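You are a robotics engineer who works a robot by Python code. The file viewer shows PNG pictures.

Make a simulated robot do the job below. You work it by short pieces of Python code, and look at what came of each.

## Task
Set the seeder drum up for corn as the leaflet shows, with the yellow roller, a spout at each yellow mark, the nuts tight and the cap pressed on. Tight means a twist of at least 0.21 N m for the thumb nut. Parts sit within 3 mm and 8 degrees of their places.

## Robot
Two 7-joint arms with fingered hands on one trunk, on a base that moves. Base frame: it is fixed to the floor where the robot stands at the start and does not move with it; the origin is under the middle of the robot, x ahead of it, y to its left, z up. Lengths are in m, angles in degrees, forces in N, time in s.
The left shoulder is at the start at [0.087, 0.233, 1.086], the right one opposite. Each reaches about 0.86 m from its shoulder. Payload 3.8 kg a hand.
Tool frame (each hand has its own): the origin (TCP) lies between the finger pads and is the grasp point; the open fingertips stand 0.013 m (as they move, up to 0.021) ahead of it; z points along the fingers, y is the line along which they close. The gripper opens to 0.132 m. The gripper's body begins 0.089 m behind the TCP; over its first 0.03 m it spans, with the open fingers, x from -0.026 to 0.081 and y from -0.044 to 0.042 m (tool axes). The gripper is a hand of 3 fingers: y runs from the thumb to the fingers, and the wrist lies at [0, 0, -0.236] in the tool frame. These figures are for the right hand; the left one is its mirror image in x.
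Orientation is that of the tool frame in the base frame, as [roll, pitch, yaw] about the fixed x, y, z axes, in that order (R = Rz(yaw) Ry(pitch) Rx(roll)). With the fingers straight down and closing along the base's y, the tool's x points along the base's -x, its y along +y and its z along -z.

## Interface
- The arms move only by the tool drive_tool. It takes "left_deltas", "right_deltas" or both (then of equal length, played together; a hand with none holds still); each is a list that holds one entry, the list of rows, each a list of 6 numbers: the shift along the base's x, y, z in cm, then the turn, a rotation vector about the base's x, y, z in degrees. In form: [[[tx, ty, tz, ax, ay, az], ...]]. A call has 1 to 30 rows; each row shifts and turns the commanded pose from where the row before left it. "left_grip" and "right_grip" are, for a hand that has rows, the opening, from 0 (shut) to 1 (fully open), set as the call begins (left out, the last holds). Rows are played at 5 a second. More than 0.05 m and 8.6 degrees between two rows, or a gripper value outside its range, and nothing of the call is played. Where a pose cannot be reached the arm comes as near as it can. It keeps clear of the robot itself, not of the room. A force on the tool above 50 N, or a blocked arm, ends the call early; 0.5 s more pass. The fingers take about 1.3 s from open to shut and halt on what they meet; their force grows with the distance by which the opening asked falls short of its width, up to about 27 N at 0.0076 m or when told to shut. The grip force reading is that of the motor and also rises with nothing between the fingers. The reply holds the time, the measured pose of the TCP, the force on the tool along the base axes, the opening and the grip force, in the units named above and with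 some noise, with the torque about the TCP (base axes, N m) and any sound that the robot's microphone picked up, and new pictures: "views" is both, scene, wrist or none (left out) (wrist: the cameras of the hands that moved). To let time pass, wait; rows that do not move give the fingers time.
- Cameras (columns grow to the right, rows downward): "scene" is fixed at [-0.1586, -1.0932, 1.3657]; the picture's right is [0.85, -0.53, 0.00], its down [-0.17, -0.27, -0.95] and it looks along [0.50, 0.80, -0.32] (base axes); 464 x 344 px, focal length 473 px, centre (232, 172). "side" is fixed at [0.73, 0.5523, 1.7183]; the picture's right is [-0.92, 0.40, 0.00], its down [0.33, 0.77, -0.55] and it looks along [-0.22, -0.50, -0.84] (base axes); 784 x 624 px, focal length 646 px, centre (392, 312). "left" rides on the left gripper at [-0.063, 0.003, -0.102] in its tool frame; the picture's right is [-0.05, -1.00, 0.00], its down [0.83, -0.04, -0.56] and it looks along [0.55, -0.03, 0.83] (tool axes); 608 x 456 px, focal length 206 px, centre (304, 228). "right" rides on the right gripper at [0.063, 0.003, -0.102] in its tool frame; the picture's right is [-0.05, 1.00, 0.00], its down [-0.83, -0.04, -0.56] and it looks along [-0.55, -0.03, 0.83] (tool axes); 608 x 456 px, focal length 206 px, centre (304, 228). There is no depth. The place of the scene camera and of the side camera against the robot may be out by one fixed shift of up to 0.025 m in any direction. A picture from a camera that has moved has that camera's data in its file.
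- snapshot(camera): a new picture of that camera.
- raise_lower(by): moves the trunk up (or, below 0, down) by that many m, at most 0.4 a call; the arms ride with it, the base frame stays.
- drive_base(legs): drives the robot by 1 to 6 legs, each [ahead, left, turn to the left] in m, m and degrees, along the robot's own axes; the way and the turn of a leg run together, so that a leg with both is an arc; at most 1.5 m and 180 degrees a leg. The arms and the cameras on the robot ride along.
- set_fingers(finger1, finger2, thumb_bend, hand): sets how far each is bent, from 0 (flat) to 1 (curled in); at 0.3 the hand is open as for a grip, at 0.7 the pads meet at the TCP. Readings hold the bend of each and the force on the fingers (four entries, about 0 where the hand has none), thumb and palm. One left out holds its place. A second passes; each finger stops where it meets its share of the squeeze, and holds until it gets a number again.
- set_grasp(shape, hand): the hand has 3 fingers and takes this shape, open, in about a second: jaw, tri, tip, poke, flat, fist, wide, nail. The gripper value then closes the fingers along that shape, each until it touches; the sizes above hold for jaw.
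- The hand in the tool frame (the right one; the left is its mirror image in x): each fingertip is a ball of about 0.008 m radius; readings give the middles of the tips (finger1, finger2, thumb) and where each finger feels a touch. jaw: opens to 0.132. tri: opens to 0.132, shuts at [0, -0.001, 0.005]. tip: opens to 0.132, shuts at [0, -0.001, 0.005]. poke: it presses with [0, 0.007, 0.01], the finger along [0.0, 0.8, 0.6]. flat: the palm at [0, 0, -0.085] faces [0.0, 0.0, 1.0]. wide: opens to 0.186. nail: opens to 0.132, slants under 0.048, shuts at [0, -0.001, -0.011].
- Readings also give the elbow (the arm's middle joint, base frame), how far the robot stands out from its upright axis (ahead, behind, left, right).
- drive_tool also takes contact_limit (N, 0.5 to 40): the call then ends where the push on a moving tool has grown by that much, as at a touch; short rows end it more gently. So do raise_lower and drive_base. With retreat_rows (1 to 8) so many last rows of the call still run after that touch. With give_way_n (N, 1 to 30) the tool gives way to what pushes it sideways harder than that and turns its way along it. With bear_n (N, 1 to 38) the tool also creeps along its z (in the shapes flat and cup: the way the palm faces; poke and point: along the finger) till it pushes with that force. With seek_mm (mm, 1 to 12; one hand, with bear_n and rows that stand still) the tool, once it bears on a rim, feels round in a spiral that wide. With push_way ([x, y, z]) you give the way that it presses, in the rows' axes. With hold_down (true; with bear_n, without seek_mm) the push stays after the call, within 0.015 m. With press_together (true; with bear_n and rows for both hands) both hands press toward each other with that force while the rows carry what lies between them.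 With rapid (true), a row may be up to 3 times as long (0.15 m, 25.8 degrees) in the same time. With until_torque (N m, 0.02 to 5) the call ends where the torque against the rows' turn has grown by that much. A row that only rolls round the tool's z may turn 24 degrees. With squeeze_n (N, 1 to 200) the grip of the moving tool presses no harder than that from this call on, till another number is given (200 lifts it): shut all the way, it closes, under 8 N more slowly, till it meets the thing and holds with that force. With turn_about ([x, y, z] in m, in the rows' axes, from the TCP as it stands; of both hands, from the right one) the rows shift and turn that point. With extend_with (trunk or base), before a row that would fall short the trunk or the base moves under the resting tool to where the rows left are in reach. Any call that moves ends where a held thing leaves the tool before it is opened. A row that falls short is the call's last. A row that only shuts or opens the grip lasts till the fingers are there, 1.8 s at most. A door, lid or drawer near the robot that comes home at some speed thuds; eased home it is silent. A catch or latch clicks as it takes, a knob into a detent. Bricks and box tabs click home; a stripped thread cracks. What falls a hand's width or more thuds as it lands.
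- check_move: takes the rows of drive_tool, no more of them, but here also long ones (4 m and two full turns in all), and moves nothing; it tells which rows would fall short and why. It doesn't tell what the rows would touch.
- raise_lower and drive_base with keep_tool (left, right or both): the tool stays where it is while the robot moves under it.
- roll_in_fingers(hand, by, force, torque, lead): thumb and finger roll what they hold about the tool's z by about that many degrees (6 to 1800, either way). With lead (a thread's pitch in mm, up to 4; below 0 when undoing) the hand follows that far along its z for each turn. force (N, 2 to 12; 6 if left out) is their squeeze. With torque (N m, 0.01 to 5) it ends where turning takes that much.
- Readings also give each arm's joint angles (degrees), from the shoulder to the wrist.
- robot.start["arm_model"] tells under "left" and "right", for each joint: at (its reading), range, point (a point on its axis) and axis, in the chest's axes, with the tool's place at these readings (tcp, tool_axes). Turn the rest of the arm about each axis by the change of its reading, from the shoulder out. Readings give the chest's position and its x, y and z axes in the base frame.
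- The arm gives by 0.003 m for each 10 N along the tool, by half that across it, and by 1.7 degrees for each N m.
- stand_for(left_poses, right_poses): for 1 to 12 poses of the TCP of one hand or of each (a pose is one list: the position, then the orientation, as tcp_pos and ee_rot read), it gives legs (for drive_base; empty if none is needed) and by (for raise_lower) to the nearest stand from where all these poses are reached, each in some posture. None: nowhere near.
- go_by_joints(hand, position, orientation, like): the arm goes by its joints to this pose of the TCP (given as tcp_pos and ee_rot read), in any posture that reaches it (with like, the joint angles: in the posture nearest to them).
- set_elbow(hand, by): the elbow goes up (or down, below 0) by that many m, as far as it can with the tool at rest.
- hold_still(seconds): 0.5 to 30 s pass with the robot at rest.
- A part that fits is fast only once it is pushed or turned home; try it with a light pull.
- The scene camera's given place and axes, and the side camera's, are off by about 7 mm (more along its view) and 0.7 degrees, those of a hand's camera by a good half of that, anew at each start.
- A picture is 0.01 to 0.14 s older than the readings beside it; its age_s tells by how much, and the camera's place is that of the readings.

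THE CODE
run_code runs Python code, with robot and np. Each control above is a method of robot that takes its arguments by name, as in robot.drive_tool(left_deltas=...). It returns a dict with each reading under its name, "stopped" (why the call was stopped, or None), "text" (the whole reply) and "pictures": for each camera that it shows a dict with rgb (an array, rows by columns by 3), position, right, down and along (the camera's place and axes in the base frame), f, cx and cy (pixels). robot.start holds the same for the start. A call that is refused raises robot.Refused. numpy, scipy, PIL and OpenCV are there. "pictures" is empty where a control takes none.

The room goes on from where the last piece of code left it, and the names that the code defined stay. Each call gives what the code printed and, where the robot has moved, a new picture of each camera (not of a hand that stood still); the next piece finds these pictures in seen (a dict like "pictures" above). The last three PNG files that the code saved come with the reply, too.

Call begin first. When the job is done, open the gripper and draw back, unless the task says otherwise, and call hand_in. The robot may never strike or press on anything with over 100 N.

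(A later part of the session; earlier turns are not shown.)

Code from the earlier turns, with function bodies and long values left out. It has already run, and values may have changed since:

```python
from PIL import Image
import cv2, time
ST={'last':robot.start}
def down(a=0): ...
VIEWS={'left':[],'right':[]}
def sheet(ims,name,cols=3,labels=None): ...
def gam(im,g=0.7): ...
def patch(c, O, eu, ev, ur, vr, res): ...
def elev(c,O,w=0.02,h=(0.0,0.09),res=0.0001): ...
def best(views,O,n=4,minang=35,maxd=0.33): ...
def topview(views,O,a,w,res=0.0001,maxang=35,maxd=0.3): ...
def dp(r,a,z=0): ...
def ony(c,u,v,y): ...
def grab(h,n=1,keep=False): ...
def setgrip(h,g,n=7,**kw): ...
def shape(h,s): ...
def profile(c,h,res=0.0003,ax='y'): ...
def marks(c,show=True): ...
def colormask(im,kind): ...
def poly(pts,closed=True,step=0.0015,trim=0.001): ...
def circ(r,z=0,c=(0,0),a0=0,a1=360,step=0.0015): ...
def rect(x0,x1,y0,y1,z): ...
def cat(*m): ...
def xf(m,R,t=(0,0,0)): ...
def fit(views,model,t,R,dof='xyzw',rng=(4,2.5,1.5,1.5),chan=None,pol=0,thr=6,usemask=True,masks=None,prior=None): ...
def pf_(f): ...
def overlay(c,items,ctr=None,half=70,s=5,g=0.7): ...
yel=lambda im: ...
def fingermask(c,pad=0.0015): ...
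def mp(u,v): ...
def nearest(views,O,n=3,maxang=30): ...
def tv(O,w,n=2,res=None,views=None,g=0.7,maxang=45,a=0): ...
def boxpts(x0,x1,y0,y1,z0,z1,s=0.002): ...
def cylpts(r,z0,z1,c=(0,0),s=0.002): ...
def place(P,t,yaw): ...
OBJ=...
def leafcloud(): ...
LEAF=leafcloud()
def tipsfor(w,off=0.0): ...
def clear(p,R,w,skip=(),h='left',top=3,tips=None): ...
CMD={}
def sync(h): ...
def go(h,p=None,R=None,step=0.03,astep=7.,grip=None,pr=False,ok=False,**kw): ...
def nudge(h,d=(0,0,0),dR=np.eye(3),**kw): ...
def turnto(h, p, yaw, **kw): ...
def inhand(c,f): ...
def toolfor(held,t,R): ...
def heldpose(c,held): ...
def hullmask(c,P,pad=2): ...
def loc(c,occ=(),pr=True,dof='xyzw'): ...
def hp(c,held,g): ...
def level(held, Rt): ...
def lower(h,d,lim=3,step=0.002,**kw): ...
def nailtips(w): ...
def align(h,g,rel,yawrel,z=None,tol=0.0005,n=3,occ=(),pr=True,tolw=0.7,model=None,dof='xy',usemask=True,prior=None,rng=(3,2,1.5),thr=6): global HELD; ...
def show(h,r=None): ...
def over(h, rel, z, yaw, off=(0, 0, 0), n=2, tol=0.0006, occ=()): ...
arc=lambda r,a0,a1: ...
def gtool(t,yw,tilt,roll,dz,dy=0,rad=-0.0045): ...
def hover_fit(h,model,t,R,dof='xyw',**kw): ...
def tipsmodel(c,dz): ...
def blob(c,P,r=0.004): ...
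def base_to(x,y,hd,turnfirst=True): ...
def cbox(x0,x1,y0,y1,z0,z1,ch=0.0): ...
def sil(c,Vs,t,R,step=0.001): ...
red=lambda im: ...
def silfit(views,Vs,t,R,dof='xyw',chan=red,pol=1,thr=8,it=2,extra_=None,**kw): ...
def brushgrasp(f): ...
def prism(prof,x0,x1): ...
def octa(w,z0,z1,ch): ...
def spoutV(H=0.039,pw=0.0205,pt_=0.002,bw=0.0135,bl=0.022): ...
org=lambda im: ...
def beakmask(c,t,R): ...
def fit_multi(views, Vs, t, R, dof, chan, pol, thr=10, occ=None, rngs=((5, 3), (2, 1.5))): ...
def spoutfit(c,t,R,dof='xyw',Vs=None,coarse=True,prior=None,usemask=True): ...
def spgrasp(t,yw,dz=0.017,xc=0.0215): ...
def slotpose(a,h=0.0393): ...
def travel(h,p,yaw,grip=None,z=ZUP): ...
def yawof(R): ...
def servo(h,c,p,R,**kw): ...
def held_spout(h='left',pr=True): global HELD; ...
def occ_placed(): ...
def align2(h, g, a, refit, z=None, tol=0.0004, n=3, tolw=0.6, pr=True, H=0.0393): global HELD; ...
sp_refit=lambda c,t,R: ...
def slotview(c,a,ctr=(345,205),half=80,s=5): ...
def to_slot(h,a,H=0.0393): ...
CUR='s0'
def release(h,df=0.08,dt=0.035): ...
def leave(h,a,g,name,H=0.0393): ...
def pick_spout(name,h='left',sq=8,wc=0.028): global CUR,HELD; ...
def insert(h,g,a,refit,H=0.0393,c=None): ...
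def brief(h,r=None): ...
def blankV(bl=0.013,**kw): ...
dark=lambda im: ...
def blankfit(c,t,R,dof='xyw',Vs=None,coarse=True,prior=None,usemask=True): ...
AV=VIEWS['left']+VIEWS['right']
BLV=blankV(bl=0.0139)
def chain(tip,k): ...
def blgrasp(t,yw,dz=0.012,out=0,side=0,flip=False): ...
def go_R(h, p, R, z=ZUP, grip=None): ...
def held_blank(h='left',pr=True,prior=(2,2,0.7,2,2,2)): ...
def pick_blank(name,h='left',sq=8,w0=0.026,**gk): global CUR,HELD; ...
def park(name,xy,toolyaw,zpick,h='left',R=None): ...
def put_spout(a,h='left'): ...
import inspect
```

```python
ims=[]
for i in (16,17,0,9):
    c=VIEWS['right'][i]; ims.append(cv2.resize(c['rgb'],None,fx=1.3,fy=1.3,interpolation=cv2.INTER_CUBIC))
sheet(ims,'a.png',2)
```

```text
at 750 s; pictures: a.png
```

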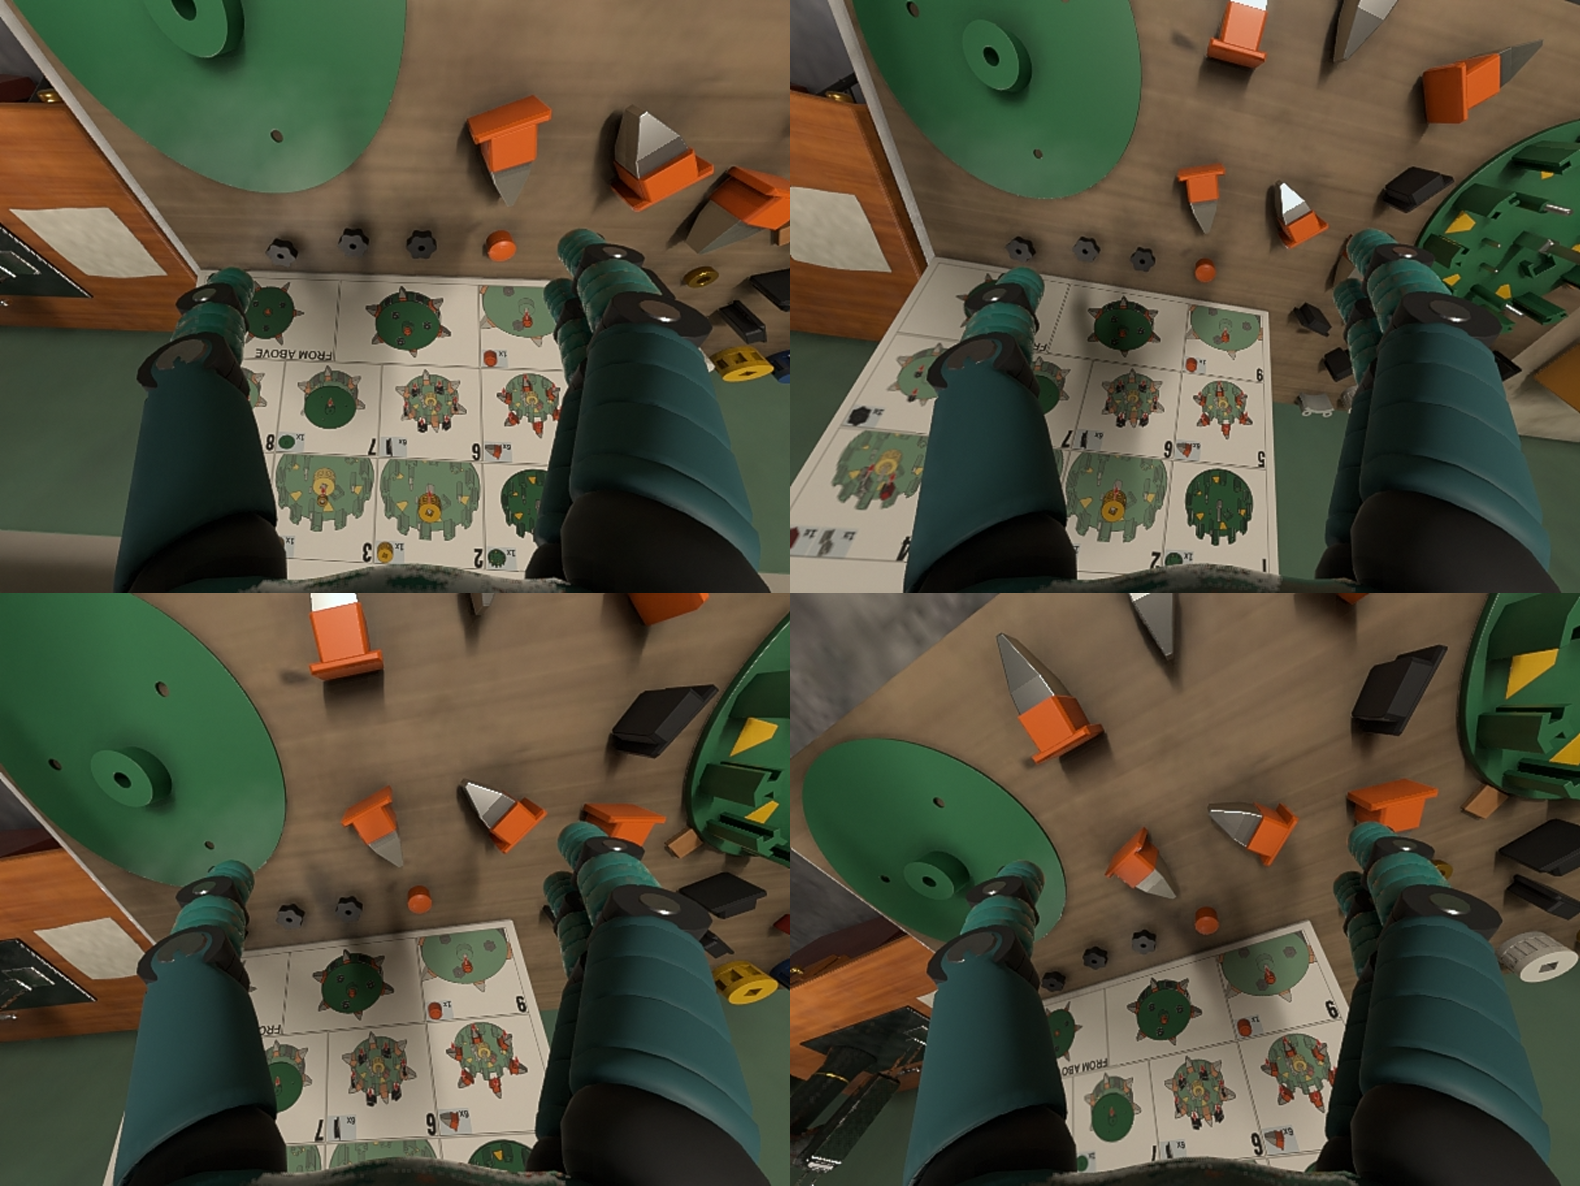

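```python
p=np.array([0.635,-0.085,0.965]); R=down(-85)
print(clear(p,R,0.02,h='left'))
go_R('left',p,R,grip=0.02/0.132); go('left',p,R,step=0.02); show('left')
c=grab('left'); cleaf=c
O=np.array([0.663,0.005,0.862]); eu=np.array([0.037,-0.415,0]); eu/=np.linalg.norm(eu)
top=LEAF[LEAF[:,2]>LEAF[:,2].max()-0.001]; tl=top[top[:,1].argmax()]; ev=tl-O; ev-=eu*(ev@eu); print(np.linalg.norm(ev)); ev/=np.linalg.norm(ev)
im,mk=patch(c,O,eu,ev,(0.0,0.28),(0,0.2),0.0002)
Image.fromarray(gam(im,0.6)).save('a.png')
```

```text
[(49.0, 'leaf', 'f1.0'), (72.6, 'cap', 'f2.0'), (99.3, 'k0', 'f0.0')]
z 0.9649 yaw -85.1 F [0.2, 0.1, -0.7] T [-0.01, 0.02, 0.0] w 0.0213 g 0.0 q7 -123.3  
0.3049900558427854
at 754 s; pictures: scene, left, side, a.png
```

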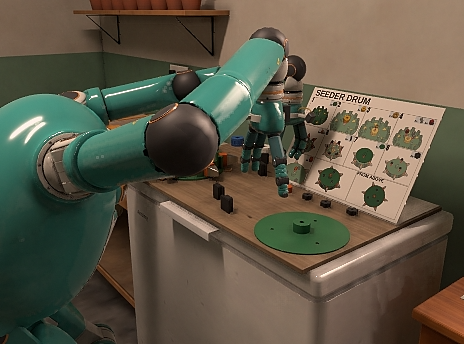

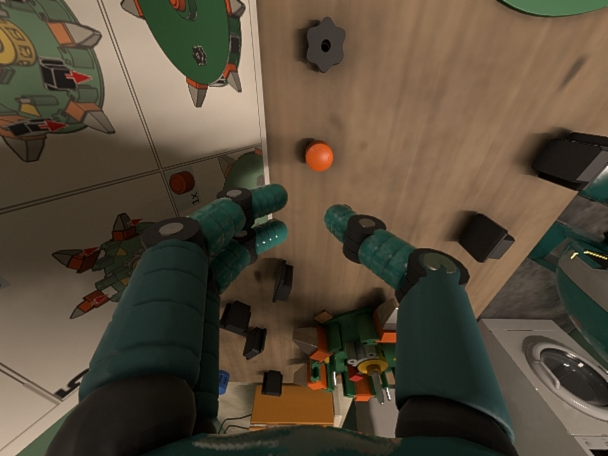

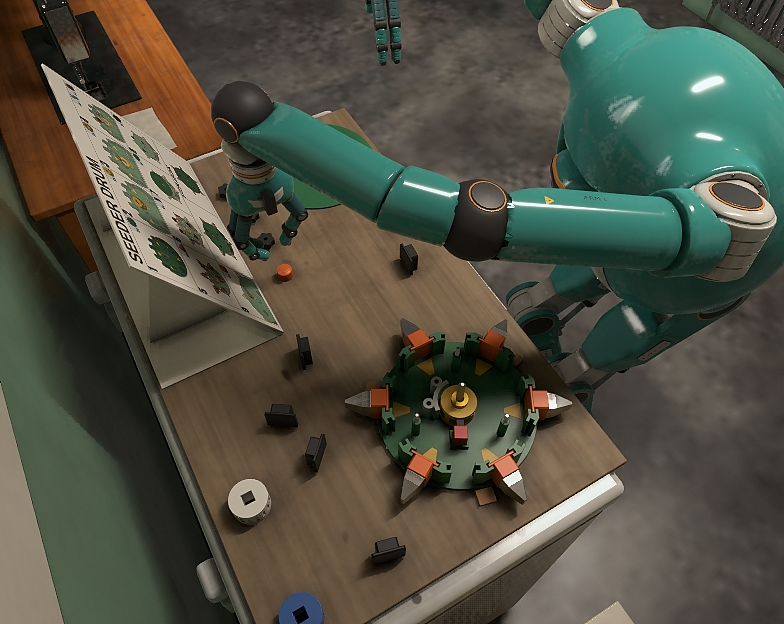

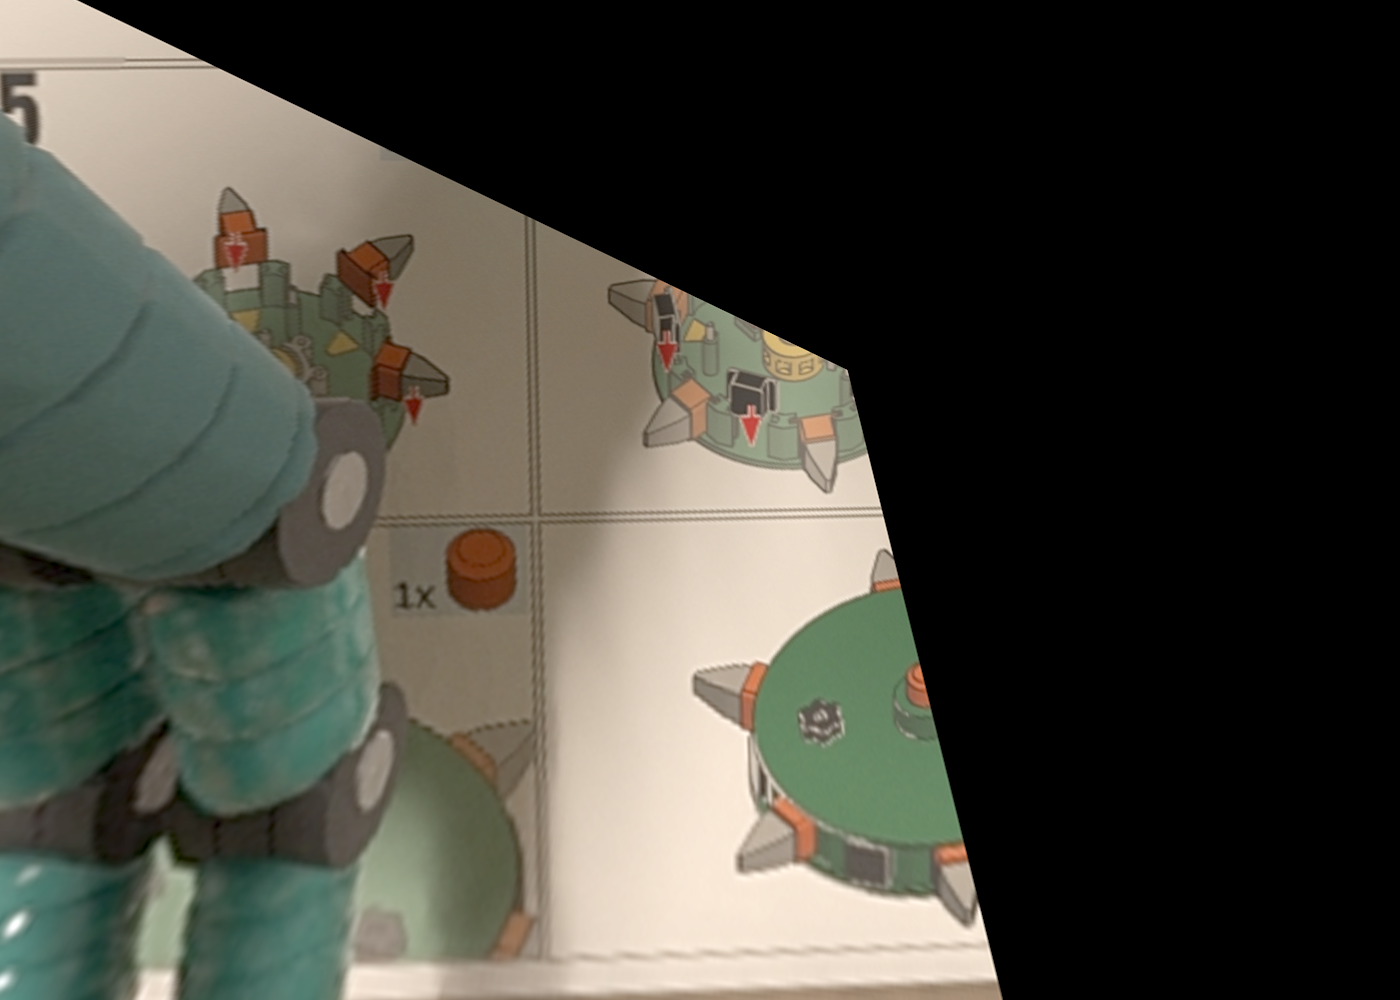

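```python
go('left',[0.58,-0.03,0.995],down(-85))
for a in (60,180,300):
    t,yw=slotpose(a); p,R=blgrasp(t,yw); print(a,clear(p,R,0.016,h='left'),clear(p,R,0.026,h='left')[:1])
for a in (0,120,240):
  for gk in (dict(),dict(flip=True),dict(out=15,side=25,dz=0.009),dict(out=15,side=-25,dz=0.009),dict(out=15,dz=0.007),dict(out=25,dz=0.008),dict(out=15,flip=True,dz=0.008)):
    t,yw=slotpose(a); p,R=blgrasp(t,yw,**gk); print(a,gk,clear(p,R,0.014,h='left')[:2],clear(p,R,0.020,h='left')[:1],clear(p+[0,0,0.006],R,0.020,h='left')[:1])
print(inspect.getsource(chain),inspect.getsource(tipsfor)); print(BLV)
```

```text
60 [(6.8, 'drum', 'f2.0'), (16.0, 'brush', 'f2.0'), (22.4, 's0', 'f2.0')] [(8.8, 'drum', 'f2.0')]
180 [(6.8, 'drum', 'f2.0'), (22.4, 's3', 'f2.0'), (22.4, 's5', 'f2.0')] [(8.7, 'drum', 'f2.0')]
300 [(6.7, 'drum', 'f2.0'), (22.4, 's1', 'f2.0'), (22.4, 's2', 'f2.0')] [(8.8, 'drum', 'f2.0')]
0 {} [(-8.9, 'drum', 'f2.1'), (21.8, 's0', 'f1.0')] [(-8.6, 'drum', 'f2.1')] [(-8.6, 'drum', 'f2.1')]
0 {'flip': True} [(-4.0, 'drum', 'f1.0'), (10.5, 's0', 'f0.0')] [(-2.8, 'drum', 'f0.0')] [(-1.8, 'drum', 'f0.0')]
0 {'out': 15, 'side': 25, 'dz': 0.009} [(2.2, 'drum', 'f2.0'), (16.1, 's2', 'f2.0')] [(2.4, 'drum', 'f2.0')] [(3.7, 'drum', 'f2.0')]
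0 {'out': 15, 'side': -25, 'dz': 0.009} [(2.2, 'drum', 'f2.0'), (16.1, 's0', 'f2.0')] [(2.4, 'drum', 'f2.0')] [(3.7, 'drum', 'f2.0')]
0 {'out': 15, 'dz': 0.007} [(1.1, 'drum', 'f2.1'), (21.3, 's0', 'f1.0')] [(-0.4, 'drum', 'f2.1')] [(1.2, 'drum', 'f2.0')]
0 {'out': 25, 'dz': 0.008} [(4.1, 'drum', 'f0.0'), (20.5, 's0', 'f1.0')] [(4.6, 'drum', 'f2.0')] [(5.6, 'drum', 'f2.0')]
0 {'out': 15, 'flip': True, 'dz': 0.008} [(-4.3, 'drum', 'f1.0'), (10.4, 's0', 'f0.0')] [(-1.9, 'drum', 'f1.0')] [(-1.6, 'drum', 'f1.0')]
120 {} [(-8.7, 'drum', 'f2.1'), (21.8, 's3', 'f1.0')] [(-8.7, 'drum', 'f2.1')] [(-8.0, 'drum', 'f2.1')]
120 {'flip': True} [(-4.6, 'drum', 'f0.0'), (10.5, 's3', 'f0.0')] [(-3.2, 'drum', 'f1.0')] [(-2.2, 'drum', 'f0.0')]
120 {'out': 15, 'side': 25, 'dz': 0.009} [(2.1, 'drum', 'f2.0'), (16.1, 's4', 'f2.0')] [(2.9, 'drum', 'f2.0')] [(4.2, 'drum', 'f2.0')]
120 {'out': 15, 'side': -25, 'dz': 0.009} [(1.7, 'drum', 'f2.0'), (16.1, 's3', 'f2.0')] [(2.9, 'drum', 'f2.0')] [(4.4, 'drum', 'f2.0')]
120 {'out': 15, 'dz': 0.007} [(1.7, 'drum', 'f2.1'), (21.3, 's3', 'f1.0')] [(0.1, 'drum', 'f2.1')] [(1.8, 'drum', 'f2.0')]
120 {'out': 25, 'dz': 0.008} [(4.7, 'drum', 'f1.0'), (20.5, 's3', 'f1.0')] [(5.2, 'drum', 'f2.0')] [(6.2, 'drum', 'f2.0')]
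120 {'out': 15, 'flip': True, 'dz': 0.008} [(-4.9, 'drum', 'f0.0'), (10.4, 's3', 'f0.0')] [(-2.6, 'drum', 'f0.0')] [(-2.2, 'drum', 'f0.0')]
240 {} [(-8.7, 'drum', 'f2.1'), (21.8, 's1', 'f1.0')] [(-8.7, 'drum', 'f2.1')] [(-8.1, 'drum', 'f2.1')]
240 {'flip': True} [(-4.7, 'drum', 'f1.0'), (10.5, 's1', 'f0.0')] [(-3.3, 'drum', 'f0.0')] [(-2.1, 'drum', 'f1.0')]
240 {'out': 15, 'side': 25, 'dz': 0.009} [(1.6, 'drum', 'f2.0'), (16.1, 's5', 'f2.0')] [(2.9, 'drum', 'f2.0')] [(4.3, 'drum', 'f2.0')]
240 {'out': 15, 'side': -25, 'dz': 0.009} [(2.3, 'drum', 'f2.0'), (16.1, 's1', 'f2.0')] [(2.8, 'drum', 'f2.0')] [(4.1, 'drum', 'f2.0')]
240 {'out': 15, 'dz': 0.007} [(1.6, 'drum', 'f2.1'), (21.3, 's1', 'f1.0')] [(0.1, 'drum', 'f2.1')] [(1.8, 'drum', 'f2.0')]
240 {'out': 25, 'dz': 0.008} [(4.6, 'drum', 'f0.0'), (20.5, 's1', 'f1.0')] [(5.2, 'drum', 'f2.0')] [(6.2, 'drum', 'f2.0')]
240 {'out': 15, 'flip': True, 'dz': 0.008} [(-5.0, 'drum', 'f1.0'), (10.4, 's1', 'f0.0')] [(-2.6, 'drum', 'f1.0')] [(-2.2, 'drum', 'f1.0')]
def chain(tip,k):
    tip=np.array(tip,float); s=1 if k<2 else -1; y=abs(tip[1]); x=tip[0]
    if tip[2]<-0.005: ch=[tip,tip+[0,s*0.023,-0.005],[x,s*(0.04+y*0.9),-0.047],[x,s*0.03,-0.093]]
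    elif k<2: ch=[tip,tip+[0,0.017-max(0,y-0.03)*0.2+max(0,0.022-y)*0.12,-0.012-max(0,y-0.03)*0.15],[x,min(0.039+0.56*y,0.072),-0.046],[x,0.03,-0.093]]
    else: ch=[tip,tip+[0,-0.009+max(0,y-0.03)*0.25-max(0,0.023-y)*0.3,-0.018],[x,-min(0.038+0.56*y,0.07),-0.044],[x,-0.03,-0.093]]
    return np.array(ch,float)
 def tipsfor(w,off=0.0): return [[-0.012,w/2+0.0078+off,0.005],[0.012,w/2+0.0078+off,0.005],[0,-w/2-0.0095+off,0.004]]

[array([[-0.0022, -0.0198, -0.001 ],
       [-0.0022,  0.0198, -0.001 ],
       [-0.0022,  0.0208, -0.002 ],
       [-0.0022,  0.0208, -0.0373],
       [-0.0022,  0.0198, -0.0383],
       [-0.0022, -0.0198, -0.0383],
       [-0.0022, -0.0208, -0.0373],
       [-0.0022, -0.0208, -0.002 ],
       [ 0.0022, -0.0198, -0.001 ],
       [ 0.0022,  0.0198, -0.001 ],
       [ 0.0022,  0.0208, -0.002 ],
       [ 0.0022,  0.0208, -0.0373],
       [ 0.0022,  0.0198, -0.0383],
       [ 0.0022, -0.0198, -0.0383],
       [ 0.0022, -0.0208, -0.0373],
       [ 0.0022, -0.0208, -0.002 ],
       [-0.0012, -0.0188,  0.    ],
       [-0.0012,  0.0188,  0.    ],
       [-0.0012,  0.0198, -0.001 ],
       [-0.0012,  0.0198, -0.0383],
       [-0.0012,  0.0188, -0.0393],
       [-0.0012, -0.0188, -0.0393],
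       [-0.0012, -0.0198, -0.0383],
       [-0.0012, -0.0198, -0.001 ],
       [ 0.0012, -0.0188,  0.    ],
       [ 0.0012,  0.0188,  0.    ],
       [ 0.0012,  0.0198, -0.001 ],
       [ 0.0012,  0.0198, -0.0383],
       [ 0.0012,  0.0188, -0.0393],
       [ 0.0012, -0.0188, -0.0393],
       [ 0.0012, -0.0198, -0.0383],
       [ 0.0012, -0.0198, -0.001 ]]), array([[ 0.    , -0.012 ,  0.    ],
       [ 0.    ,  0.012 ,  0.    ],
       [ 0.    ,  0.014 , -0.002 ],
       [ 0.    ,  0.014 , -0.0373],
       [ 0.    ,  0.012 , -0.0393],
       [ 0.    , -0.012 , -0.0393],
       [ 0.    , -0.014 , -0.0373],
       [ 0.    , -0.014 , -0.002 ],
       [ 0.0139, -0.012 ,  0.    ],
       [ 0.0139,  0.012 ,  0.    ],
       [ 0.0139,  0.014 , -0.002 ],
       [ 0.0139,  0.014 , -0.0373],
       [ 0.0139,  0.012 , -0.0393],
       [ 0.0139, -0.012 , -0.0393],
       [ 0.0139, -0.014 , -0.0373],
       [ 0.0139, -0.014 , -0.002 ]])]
at 756 s; pictures: scene, left, side
```

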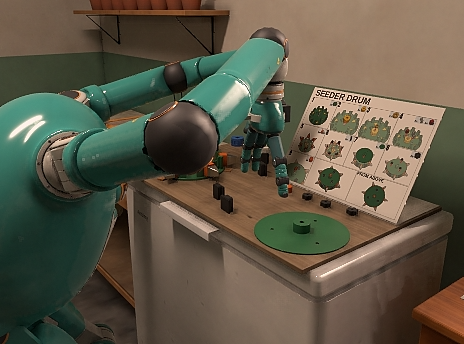

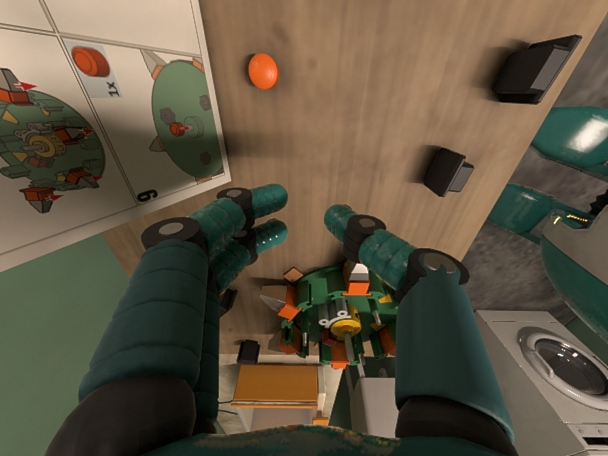

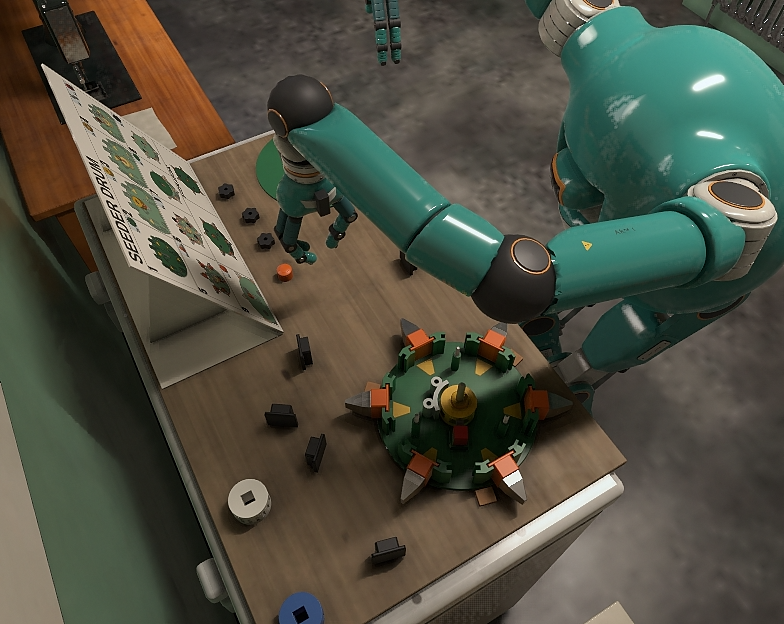

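```python
bl_refit=lambda c,t,R: blankfit(c,t,R,dof='xyzuvw',coarse=False,prior=[1,1,0.3,0.4,0.4,0.6])
c,f=pick_blank('b5')
```

```text
clear [(45.2, 'b2', 'f1.0'), (105.5, 's1', 'f2.1'), (115.3, 'drum', 'cam')]
 hover t [ 0.4372 -0.0388  0.9013] yaw -179.92 tilt [0. 0.] n 82/103 rms 0.24 sd [0.06 0.21 0.3 ] [0.1 0.4 0. ] [131.2, 52.2, -84.0, 110.0, -71.8, 83.9, 95.0]
 near t [ 0.4373 -0.0394  0.9013] yaw 179.87 tilt [0. 0.] n 93/114 rms 0.21 sd [0.05 0.14 0.25] [  0.3   0.7 -20.6]
 at t [ 0.4364 -0.0391  0.9013] yaw -179.98 tilt [0. 0.] n 102/113 rms 0.24 sd [0.04 0.12 0.23] [-0.7  0.1  1.2]
 6dof on table t [ 0.4364 -0.0393  0.9006] yaw -179.82 tilt [-0.2  1.6] n 102/106 rms 0.24 sd [0.05 0.45 0.37 0.78 0.36 0.28]
z 0.8927 yaw 89.7 F [-0.11, 0.16, 0.11] T [0.0, -0.01, -0.01] w 0.0133 g 7.7 q7 96.1  
[[-0.0111, 0.0079, 0.005], [0.0127, 0.0086, 0.005], [0.0, -0.0079, 0.0045]] [[-0.012, 0.013, 0.0045], [0.0117, 0.015, 0.0044], [0.0003, -0.015, 0.004]] [3.6, 3.2, 0.0, 0.0, 6.8, 0.0]
 held t [ 0.4357 -0.0388  0.9014] yaw 179.22 tilt [-1.7  2.3] n 61/68 rms 0.24 sd [0.1  0.56 0.47 0.84 0.44 0.39] [-0.0004 -0.0051 -0.0087] [3.8, 3.2, 0.1, 0.0, 6.8, 0.0]
z 0.9432 yaw 89.7 F [-0.3, 0.7, -0.2] T [0.0, -0.02, -0.01] w 0.0133 g 7.7 q7 94.2  
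 held t [ 0.4359 -0.0388  0.9508] yaw 179.07 tilt [-1.6  3.1] n 86/86 rms 0.18 sd [0.08 0.48 0.42 0.66 0.28 0.23] [-0.0004 -0.0052 -0.0086] [3.7, 3.2, 0.0, 0.0, 6.9, 0.0]
at 773 s; pictures: scene, left, side, a.png
```

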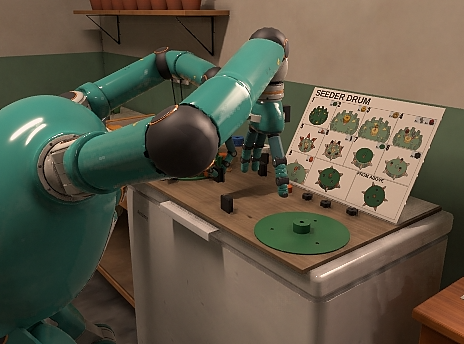

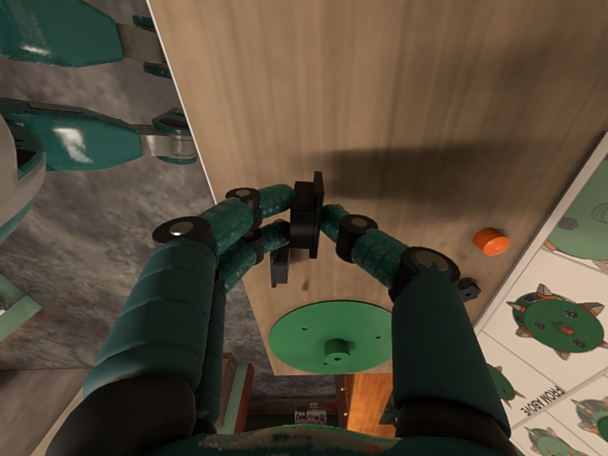

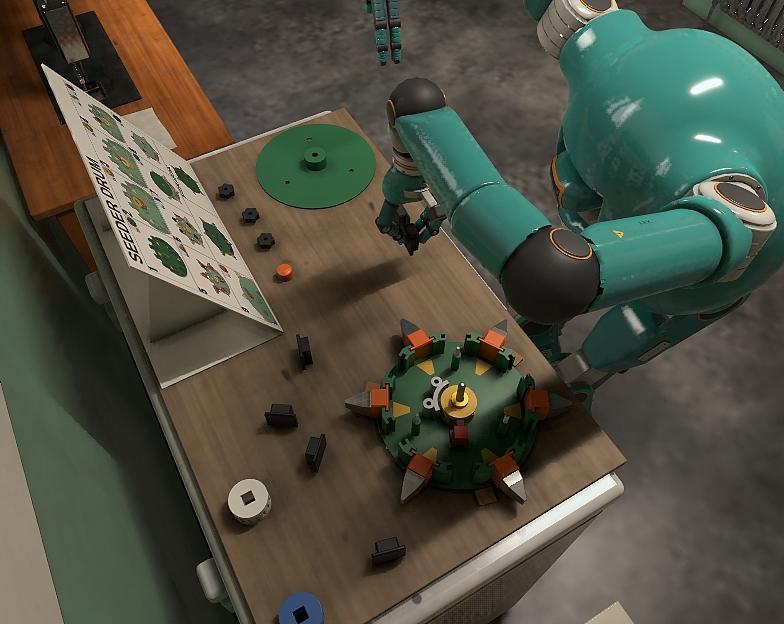

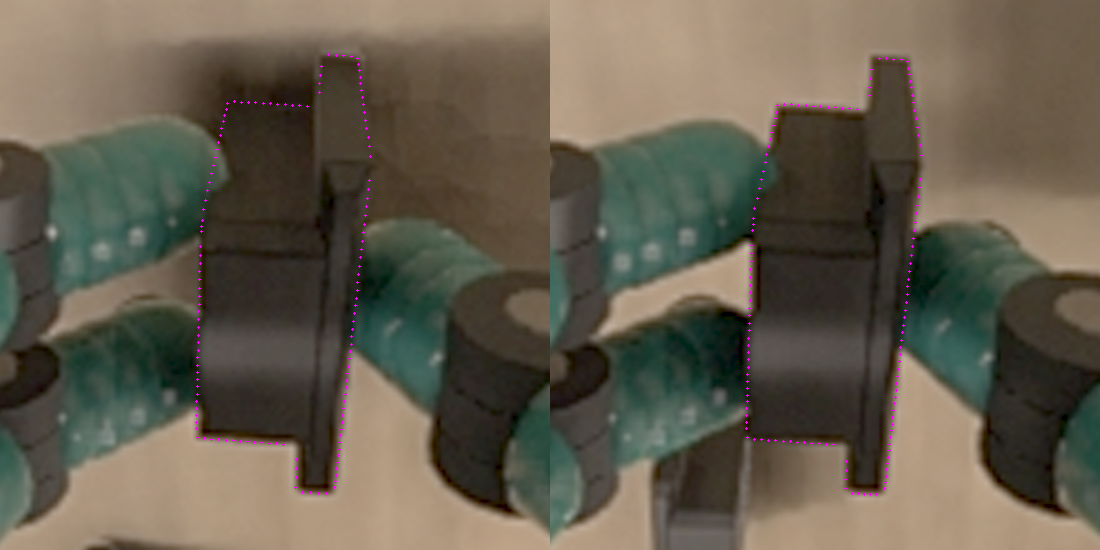

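```python
def hover_blank(a,h='left'):
    to_slot(h,a)
    t=robot.check_move(**{h+'_deltas':[[[0,0,-1,0,0,0]]*5]})['text']; assert 'every row' in t,t
    c=align2(h,'blank',a,bl_refit,z=0.0435,n=4); im0=slotview(c,a,ctr=(310,195),half=70,s=5)
    Image.fromarray(im0).save('b.png'); return c,im0
c,im0=hover_blank(180)
```

```text
clear [(3.9, 'drum', 'f0.0'), (19.8, 's3', 'f0.0'), (21.3, 's5', 'f1.0')]
 q [124.0, 101.0, -78.2, 138.3, -66.2, 92.0, 82.3]
 e(r,t,z) [ 0.3  1.  -4.2] rot [0.1 0.3 0.1] bottom 47.7 drum [-0.4  0.3  0. ] 6.24 153 F [-0.05, -0.35, -0.61] held [-0.5 -5.3 -8.7] 80/84
 e(r,t,z) [-0.6 -0.3 -0.2] rot [0.2 0.3 0.1] bottom 43.7 drum [-0.2  0.8  0. ] 6.26 152 F [-0.28, -0.13, 0.26] held [-0.4 -5.3 -8.7] 75/81
 e(r,t,z) [ 0.2 -0.9  1. ] rot [0.2 0.2 0.1] bottom 42.5 drum [0.2 0.3 0.1] 6.26 146 F [0.35, -0.2, -0.12] held [-0.4 -5.3 -8.7] 73/80
 e(r,t,z) [ 0.8 -0.   0.1] rot [0.2 0.3 0.1] bottom 43.4 drum [-0.7 -0.3  0.3] 6.22 152 F [-0.37, 0.13, -0.4] held [-0.4 -5.3 -8.7] 79/83
 e(r,t,z) [-0.5  0.2 -1.1] rot [0.4 0.7 0.4] bottom 44.6 drum [-0.1  0.6  0.4] 6.23 151 F [0.0, -0.44, -0.22] held [-0.5 -5.6 -8.9] 77/80
at 782 s; pictures: scene, left, side, b.png
```

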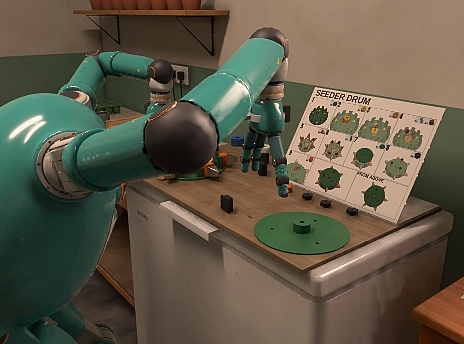

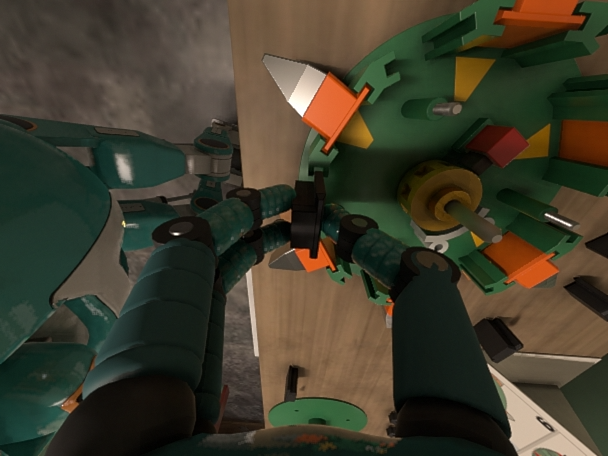

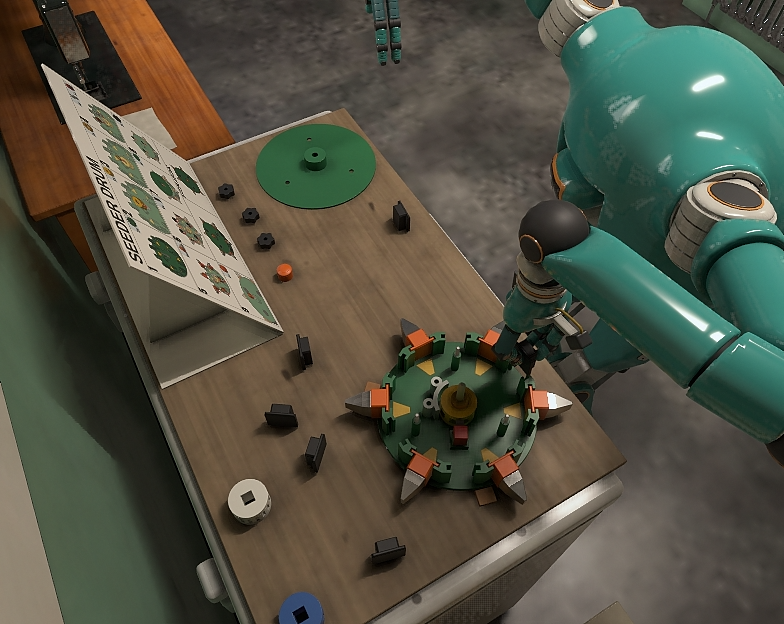

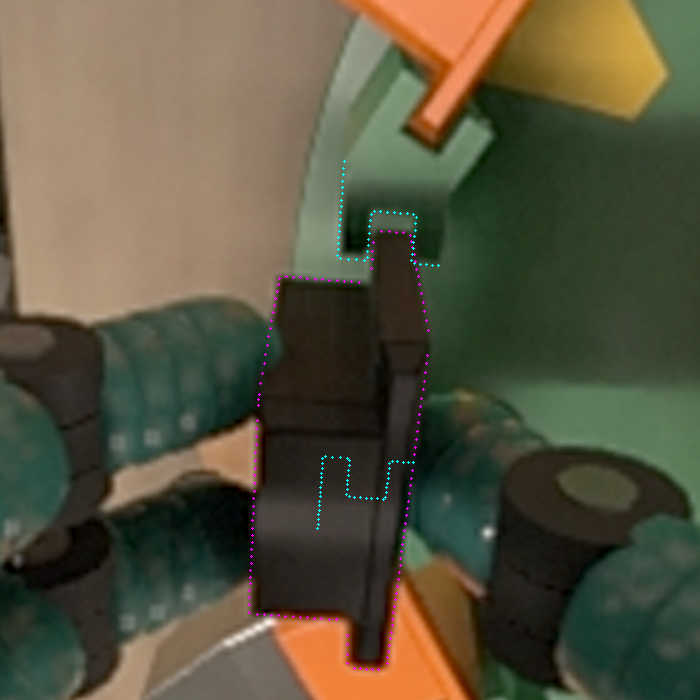

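```python
c,okk=insert('left','blank',180,bl_refit,c=c); show('left'); im1=slotview(c,180,ctr=(310,195),half=70,s=5)
if okk:
    setgrip('left',0.024/0.132,5); show('left'); print(ST['last']['left_fingertips'],ST['last']['left_finger forces'])
    im2=leave('left',180,'blank',CUR); sheet([im1,im2],'b.png',2)
else: sheet([im0,im1],'b.png',2)
print(okk)
```

```text
e(r,t,z) [-0.6 -0.2  0. ] rot [0.7 0.4 0.5] bottom 35.6 drum [-0.4  1.1 -0.1] 6.27 144 F [0.71, -0.77, 0.71] held [-0.2 -5.7 -9.1] 74/83
 e(r,t,z) [ 0.5 -0.1  0. ] rot [0.6 0.5 0.3] bottom 21.0 drum [0.4 0.4 0.6] 6.18 140 F [-0.36, -0.74, -0.12] held [-0.2 -5.8 -9. ] 58/64
 e(r,t,z) [-0.   0.2  0. ] rot [ 0.4  0.6 -0.2] bottom 6.8 drum [0.2 0.3 0.1] 6.28 103 F [0.15, 0.0, 0.2] held [-0.3 -5.8 -8.9] 53/62
 [left] [0.3753, 0.2159, 0.9015] z 0.9015 yaw 97.2 F [-0.3, 0.6, 1.8] T [-0.04, -0.01, 0.03] w 0.0119 g 7.9 q7 83.7 stopped in row 6 (left hand): the force on the tool changed by as much as was asked; the commanded pose now li 
 e(r,t,z) [-0.1  1.2  0. ] rot [ 0.4  0.5 -0.5] bottom 0.4 drum [0.4 0.3 0.8] 6.26 90 F [0.01, 0.13, 1.81] held [-0.9 -5.9 -8.9] 46/54
z 0.9015 yaw 97.2 F [0.01, 0.13, 1.81] T [-0.06, -0.05, 0.03] w 0.0119 g 8.2 q7 83.7  
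z 0.9011 yaw 97.2 F [0.01, 0.1, 0.58] T [0.03, 0.04, -0.02] w 0.0214 g 0.0 q7 83.8  
[[-0.0117, 0.021, 0.0055], [0.0112, 0.0186, 0.005], [-0.0003, -0.021, 0.0045]] [0.0, 0.0, 0.2, 0.1, 0.0, 0.0]
 drum d [-0.4  0.5  0.1] yaw 6.27 n 157 / 164 sd [0.15 0.06 0.2  0.05]
 seated d(r,t,z) [-0.1 -0.8  4.6] t [0.3798 0.2167 0.914 ] yaw -172.78 tilt [0. 0.] n 69/77 rms 0.23 sd [0.08 0.33 0.91 0.39]
True
at 799 s; pictures: scene, left, side, b.png
```

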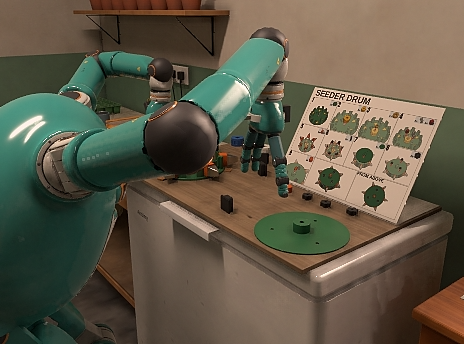

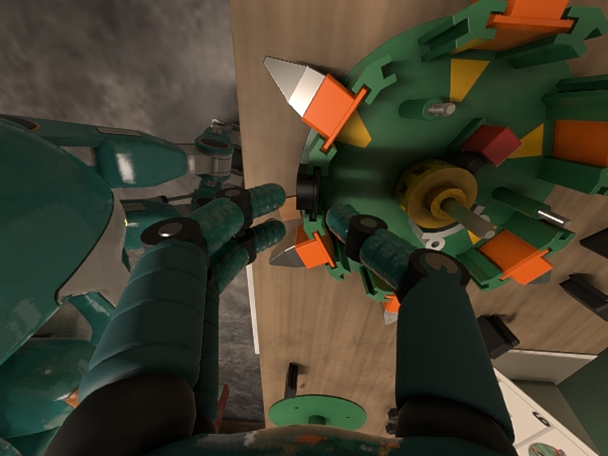

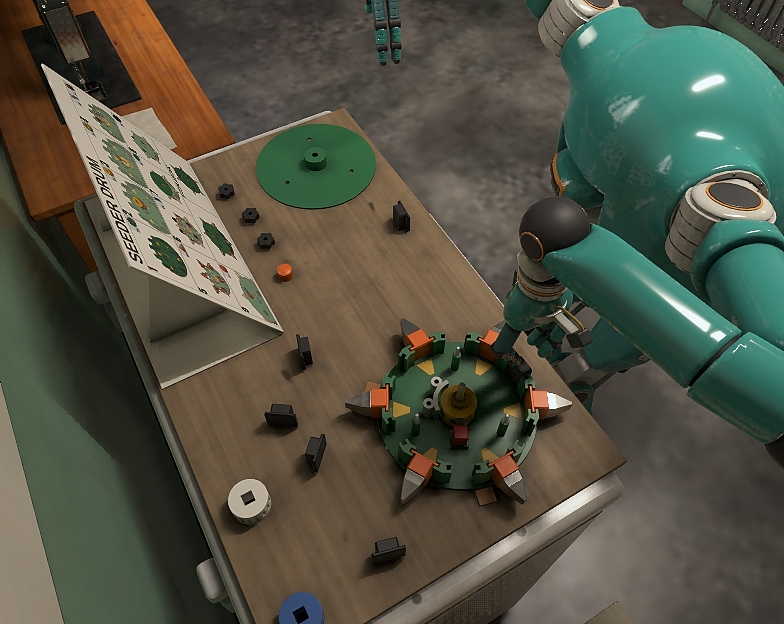

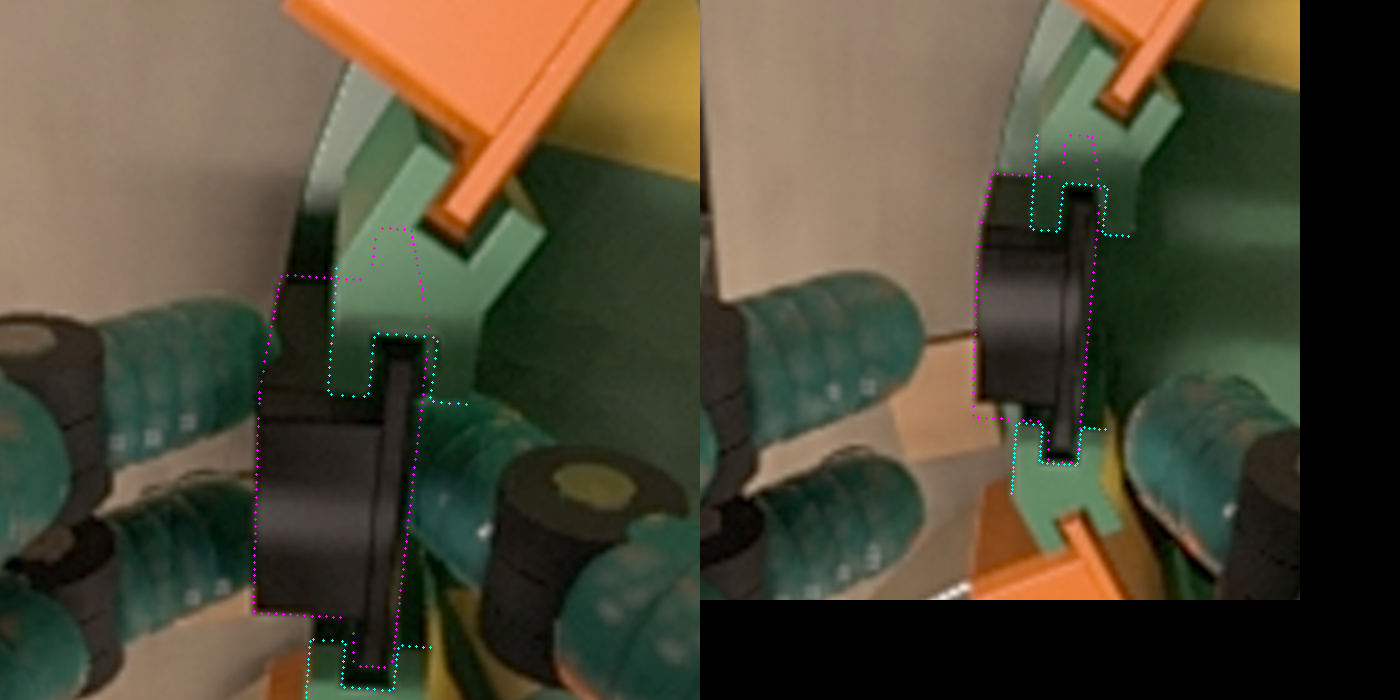

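```python
tipsB=np.array([[-0.012,0.0135,0.0045],[0.012,0.0145,0.0045],[0,-0.015,0.004]])
tipsO=np.array([[-0.012,0.018,0.0045],[0.012,0.018,0.0045],[0,-0.019,0.004]])
t,yw=slotpose(0)
for out in (0,5,8,10):
  for side in (30,35,40,45,50):
    for dz in (0.010,0.012):
        p,R=blgrasp(t,yw,out=out,side=side,dz=dz)
        dep=(t[2]-(tipsB@R.T+p)[:,2])*1000
        print(out,side,dz,dep.round(1),clear(p,R,0,h='left',tips=tipsB)[:2],clear(p,R,0,h='left',tips=tipsO)[:1],min(clear(p+[0,0,z],R,0,h='left',tips=tipsO)[0][0] for z in (0.005,0.01,0.015,0.02,0.025)))
```

```text
0 30 0.01 [16.   4.   9.6] [(-0.2, 'drum', 'f2.0'), (17.0, 's2', 'f2.0')] [(-2.5, 'drum', 'f2.0')] -0.9
0 30 0.012 [18.   6.  11.6] [(-0.7, 'drum', 'f2.0'), (16.8, 's2', 'f2.0')] [(-3.1, 'drum', 'f2.0')] -1.7
0 35 0.01 [16.9  3.1  9.6] [(0.2, 'drum', 'f2.0'), (15.9, 's2', 'f2.0')] [(-2.1, 'drum', 'f2.0')] -0.7
0 35 0.012 [18.9  5.1 11.6] [(-0.2, 'drum', 'f2.0'), (15.6, 's2', 'f2.0')] [(-2.3, 'drum', 'f2.0')] -1.4
0 40 0.01 [17.7  2.3  9.6] [(0.7, 'drum', 'f2.0'), (14.7, 's2', 'f2.0')] [(-1.6, 'drum', 'f2.0')] -0.6
0 40 0.012 [19.7  4.3 11.6] [(0.5, 'drum', 'f2.0'), (14.5, 's2', 'f2.0')] [(-1.6, 'drum', 'f2.0')] -1.1
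0 45 0.01 [18.5  1.5  9.6] [(1.2, 'drum', 'f2.0'), (13.7, 's2', 'f2.0')] [(-1.0, 'drum', 'f2.0')] -0.5
0 45 0.012 [20.5  3.5 11.6] [(1.2, 'drum', 'f2.0'), (13.5, 's2', 'f2.0')] [(-1.0, 'drum', 'f2.0')] -0.8
0 50 0.01 [19.2  0.8  9.7] [(1.7, 'drum', 'f2.0'), (12.7, 's2', 'f2.0')] [(-0.5, 'drum', 'f2.0')] -0.3
0 50 0.012 [21.2  2.8 11.7] [(1.7, 'drum', 'f2.0'), (12.6, 's2', 'f2.0')] [(-0.5, 'drum', 'f2.0')] -0.5
5 30 0.01 [17.1  5.2  8.5] [(1.9, 'drum', 'f2.0'), (15.7, 's2', 'f2.0')] [(-0.5, 'drum', 'f2.0')] 0.8
5 30 0.012 [19.1  7.2 10.5] [(1.4, 'drum', 'f2.0'), (15.3, 's2', 'f2.0')] [(-1.0, 'drum', 'f2.0')] 0.2
5 35 0.01 [17.9  4.2  8.6] [(1.6, 'drum', 'f2.0'), (14.4, 's2', 'f2.0')] [(-0.1, 'drum', 'f2.0')] 0.9
5 35 0.012 [19.9  6.2 10.6] [(1.5, 'drum', 'f2.0'), (13.9, 's2', 'f2.0')] [(-0.4, 'drum', 'f2.0')] 0.4
5 40 0.01 [18.7  3.3  8.7] [(1.0, 'drum', 'f2.0'), (13.0, 's2', 'f2.0')] [(0.4, 'drum', 'f2.0')] 1.0
5 40 0.012 [20.7  5.3 10.7] [(1.0, 'drum', 'f2.0'), (12.5, 's2', 'f2.0')] [(0.2, 'drum', 'f2.0')] 0.7
5 45 0.01 [19.4  2.5  8.8] [(0.5, 'drum', 'f2.0'), (11.7, 's2', 'f2.0')] [(0.9, 'drum', 'f2.0')] 1.2
5 45 0.012 [21.4  4.5 10.8] [(0.5, 'drum', 'f2.0'), (11.3, 's2', 'f2.0')] [(0.9, 'drum', 'f2.0')] 1.0
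5 50 0.01 [20.   1.7  8.9] [(0.0, 'drum', 'f2.0'), (10.5, 's2', 'f2.0')] [(1.2, 'drum', 'f2.0')] 1.4
5 50 0.012 [22.   3.7 10.9] [(0.0, 'drum', 'f2.0'), (10.2, 's2', 'f2.1')] [(1.2, 'drum', 'f2.0')] 1.3
8 30 0.01 [17.7  5.9  7.9] [(1.6, 'drum', 'f2.0'), (15.0, 's2', 'f2.0')] [(0.5, 'drum', 'f2.0')] 1.8
8 30 0.012 [19.7  7.9  9.9] [(1.4, 'drum', 'f2.0'), (14.5, 's2', 'f2.0')] [(0.3, 'drum', 'f2.0')] 1.1
8 35 0.01 [18.5  4.9  8. ] [(0.8, 'drum', 'f2.0'), (13.5, 's2', 'f2.0')] [(1.0, 'drum', 'f2.0')] 1.9
8 35 0.012 [20.5  6.9 10. ] [(0.6, 'drum', 'f2.0'), (12.9, 's2', 'f2.0')] [(0.8, 'drum', 'f2.0')] 1.3
8 40 0.01 [19.2  3.9  8.1] [(0.1, 'drum', 'f2.0'), (12.0, 's2', 'f2.0')] [(1.4, 'drum', 'f2.0')] 2.0
8 40 0.012 [21.2  5.9 10.1] [(-0.1, 'drum', 'f2.0'), (11.4, 's2', 'f2.0')] [(1.4, 'drum', 'f2.0')] 1.6
8 45 0.01 [19.9  3.   8.3] [(-0.5, 'drum', 'f2.0'), (10.6, 's2', 'f2.0')] [(1.9, 'drum', 'f2.0')] 2.1
8 45 0.012 [21.9  5.  10.3] [(-0.6, 'drum', 'f2.0'), (10.1, 's2', 'f2.0')] [(1.9, 'drum', 'f2.0')] 1.9
8 50 0.01 [20.5  2.2  8.4] [(-1.0, 'drum', 'f2.0'), (9.3, 's2', 'f2.0')] [(1.8, 'drum', 'f2.0')] 2.2
8 50 0.012 [22.5  4.2 10.4] [(-1.0, 'drum', 'f2.0'), (8.8, 's2', 'f2.1')] [(1.8, 'drum', 'f2.0')] 1.9
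10 30 0.01 [18.2  6.3  7.4] [(1.2, 'drum', 'f2.0'), (14.6, 's2', 'f2.0')] [(1.3, 'drum', 'f2.0')] 2.3
10 30 0.012 [20.2  8.3  9.4] [(0.9, 'drum', 'f2.0'), (14.0, 's2', 'f2.0')] [(1.0, 'drum', 'f2.0')] 1.8
10 35 0.01 [18.9  5.3  7.6] [(0.2, 'drum', 'f2.0'), (13.0, 's2', 'f2.0')] [(1.7, 'drum', 'f2.0')] 2.4
10 35 0.012 [20.9  7.3  9.6] [(-0.0, 'drum', 'f2.0'), (12.3, 's2', 'f2.0')] [(1.6, 'drum', 'f2.0')] 2.0
10 40 0.01 [19.6  4.3  7.7] [(-0.5, 'drum', 'f2.0'), (11.4, 's2', 'f2.0')] [(1.9, 'drum', 'f2.0')] 2.5
10 40 0.012 [21.6  6.3  9.7] [(-0.8, 'drum', 'f2.0'), (10.8, 's2', 'f2.0')] [(1.9, 'drum', 'f2.0')] 2.3
10 45 0.01 [20.2  3.4  7.9] [(-1.2, 'drum', 'f2.0'), (9.8, 's2', 'f2.0')] [(1.4, 'drum', 'f2.0')] 2.2
10 45 0.012 [22.2  5.4  9.9] [(-1.3, 'drum', 'f2.0'), (9.3, 's2', 'f2.0')] [(1.4, 'drum', 'f2.0')] 1.8
10 50 0.01 [20.8  2.5  8.1] [(-1.6, 'drum', 'f2.0'), (8.5, 's2', 'f2.0')] [(1.1, 'drum', 'f2.0')] 1.6
10 50 0.012 [22.8  4.5 10.1] [(-1.6, 'drum', 'f2.0'), (7.8, 's2', 'f2.1')] [(1.1, 'drum', 'f2.0')] 1.3
at 799 s; pictures: none, as the robot has not moved
```

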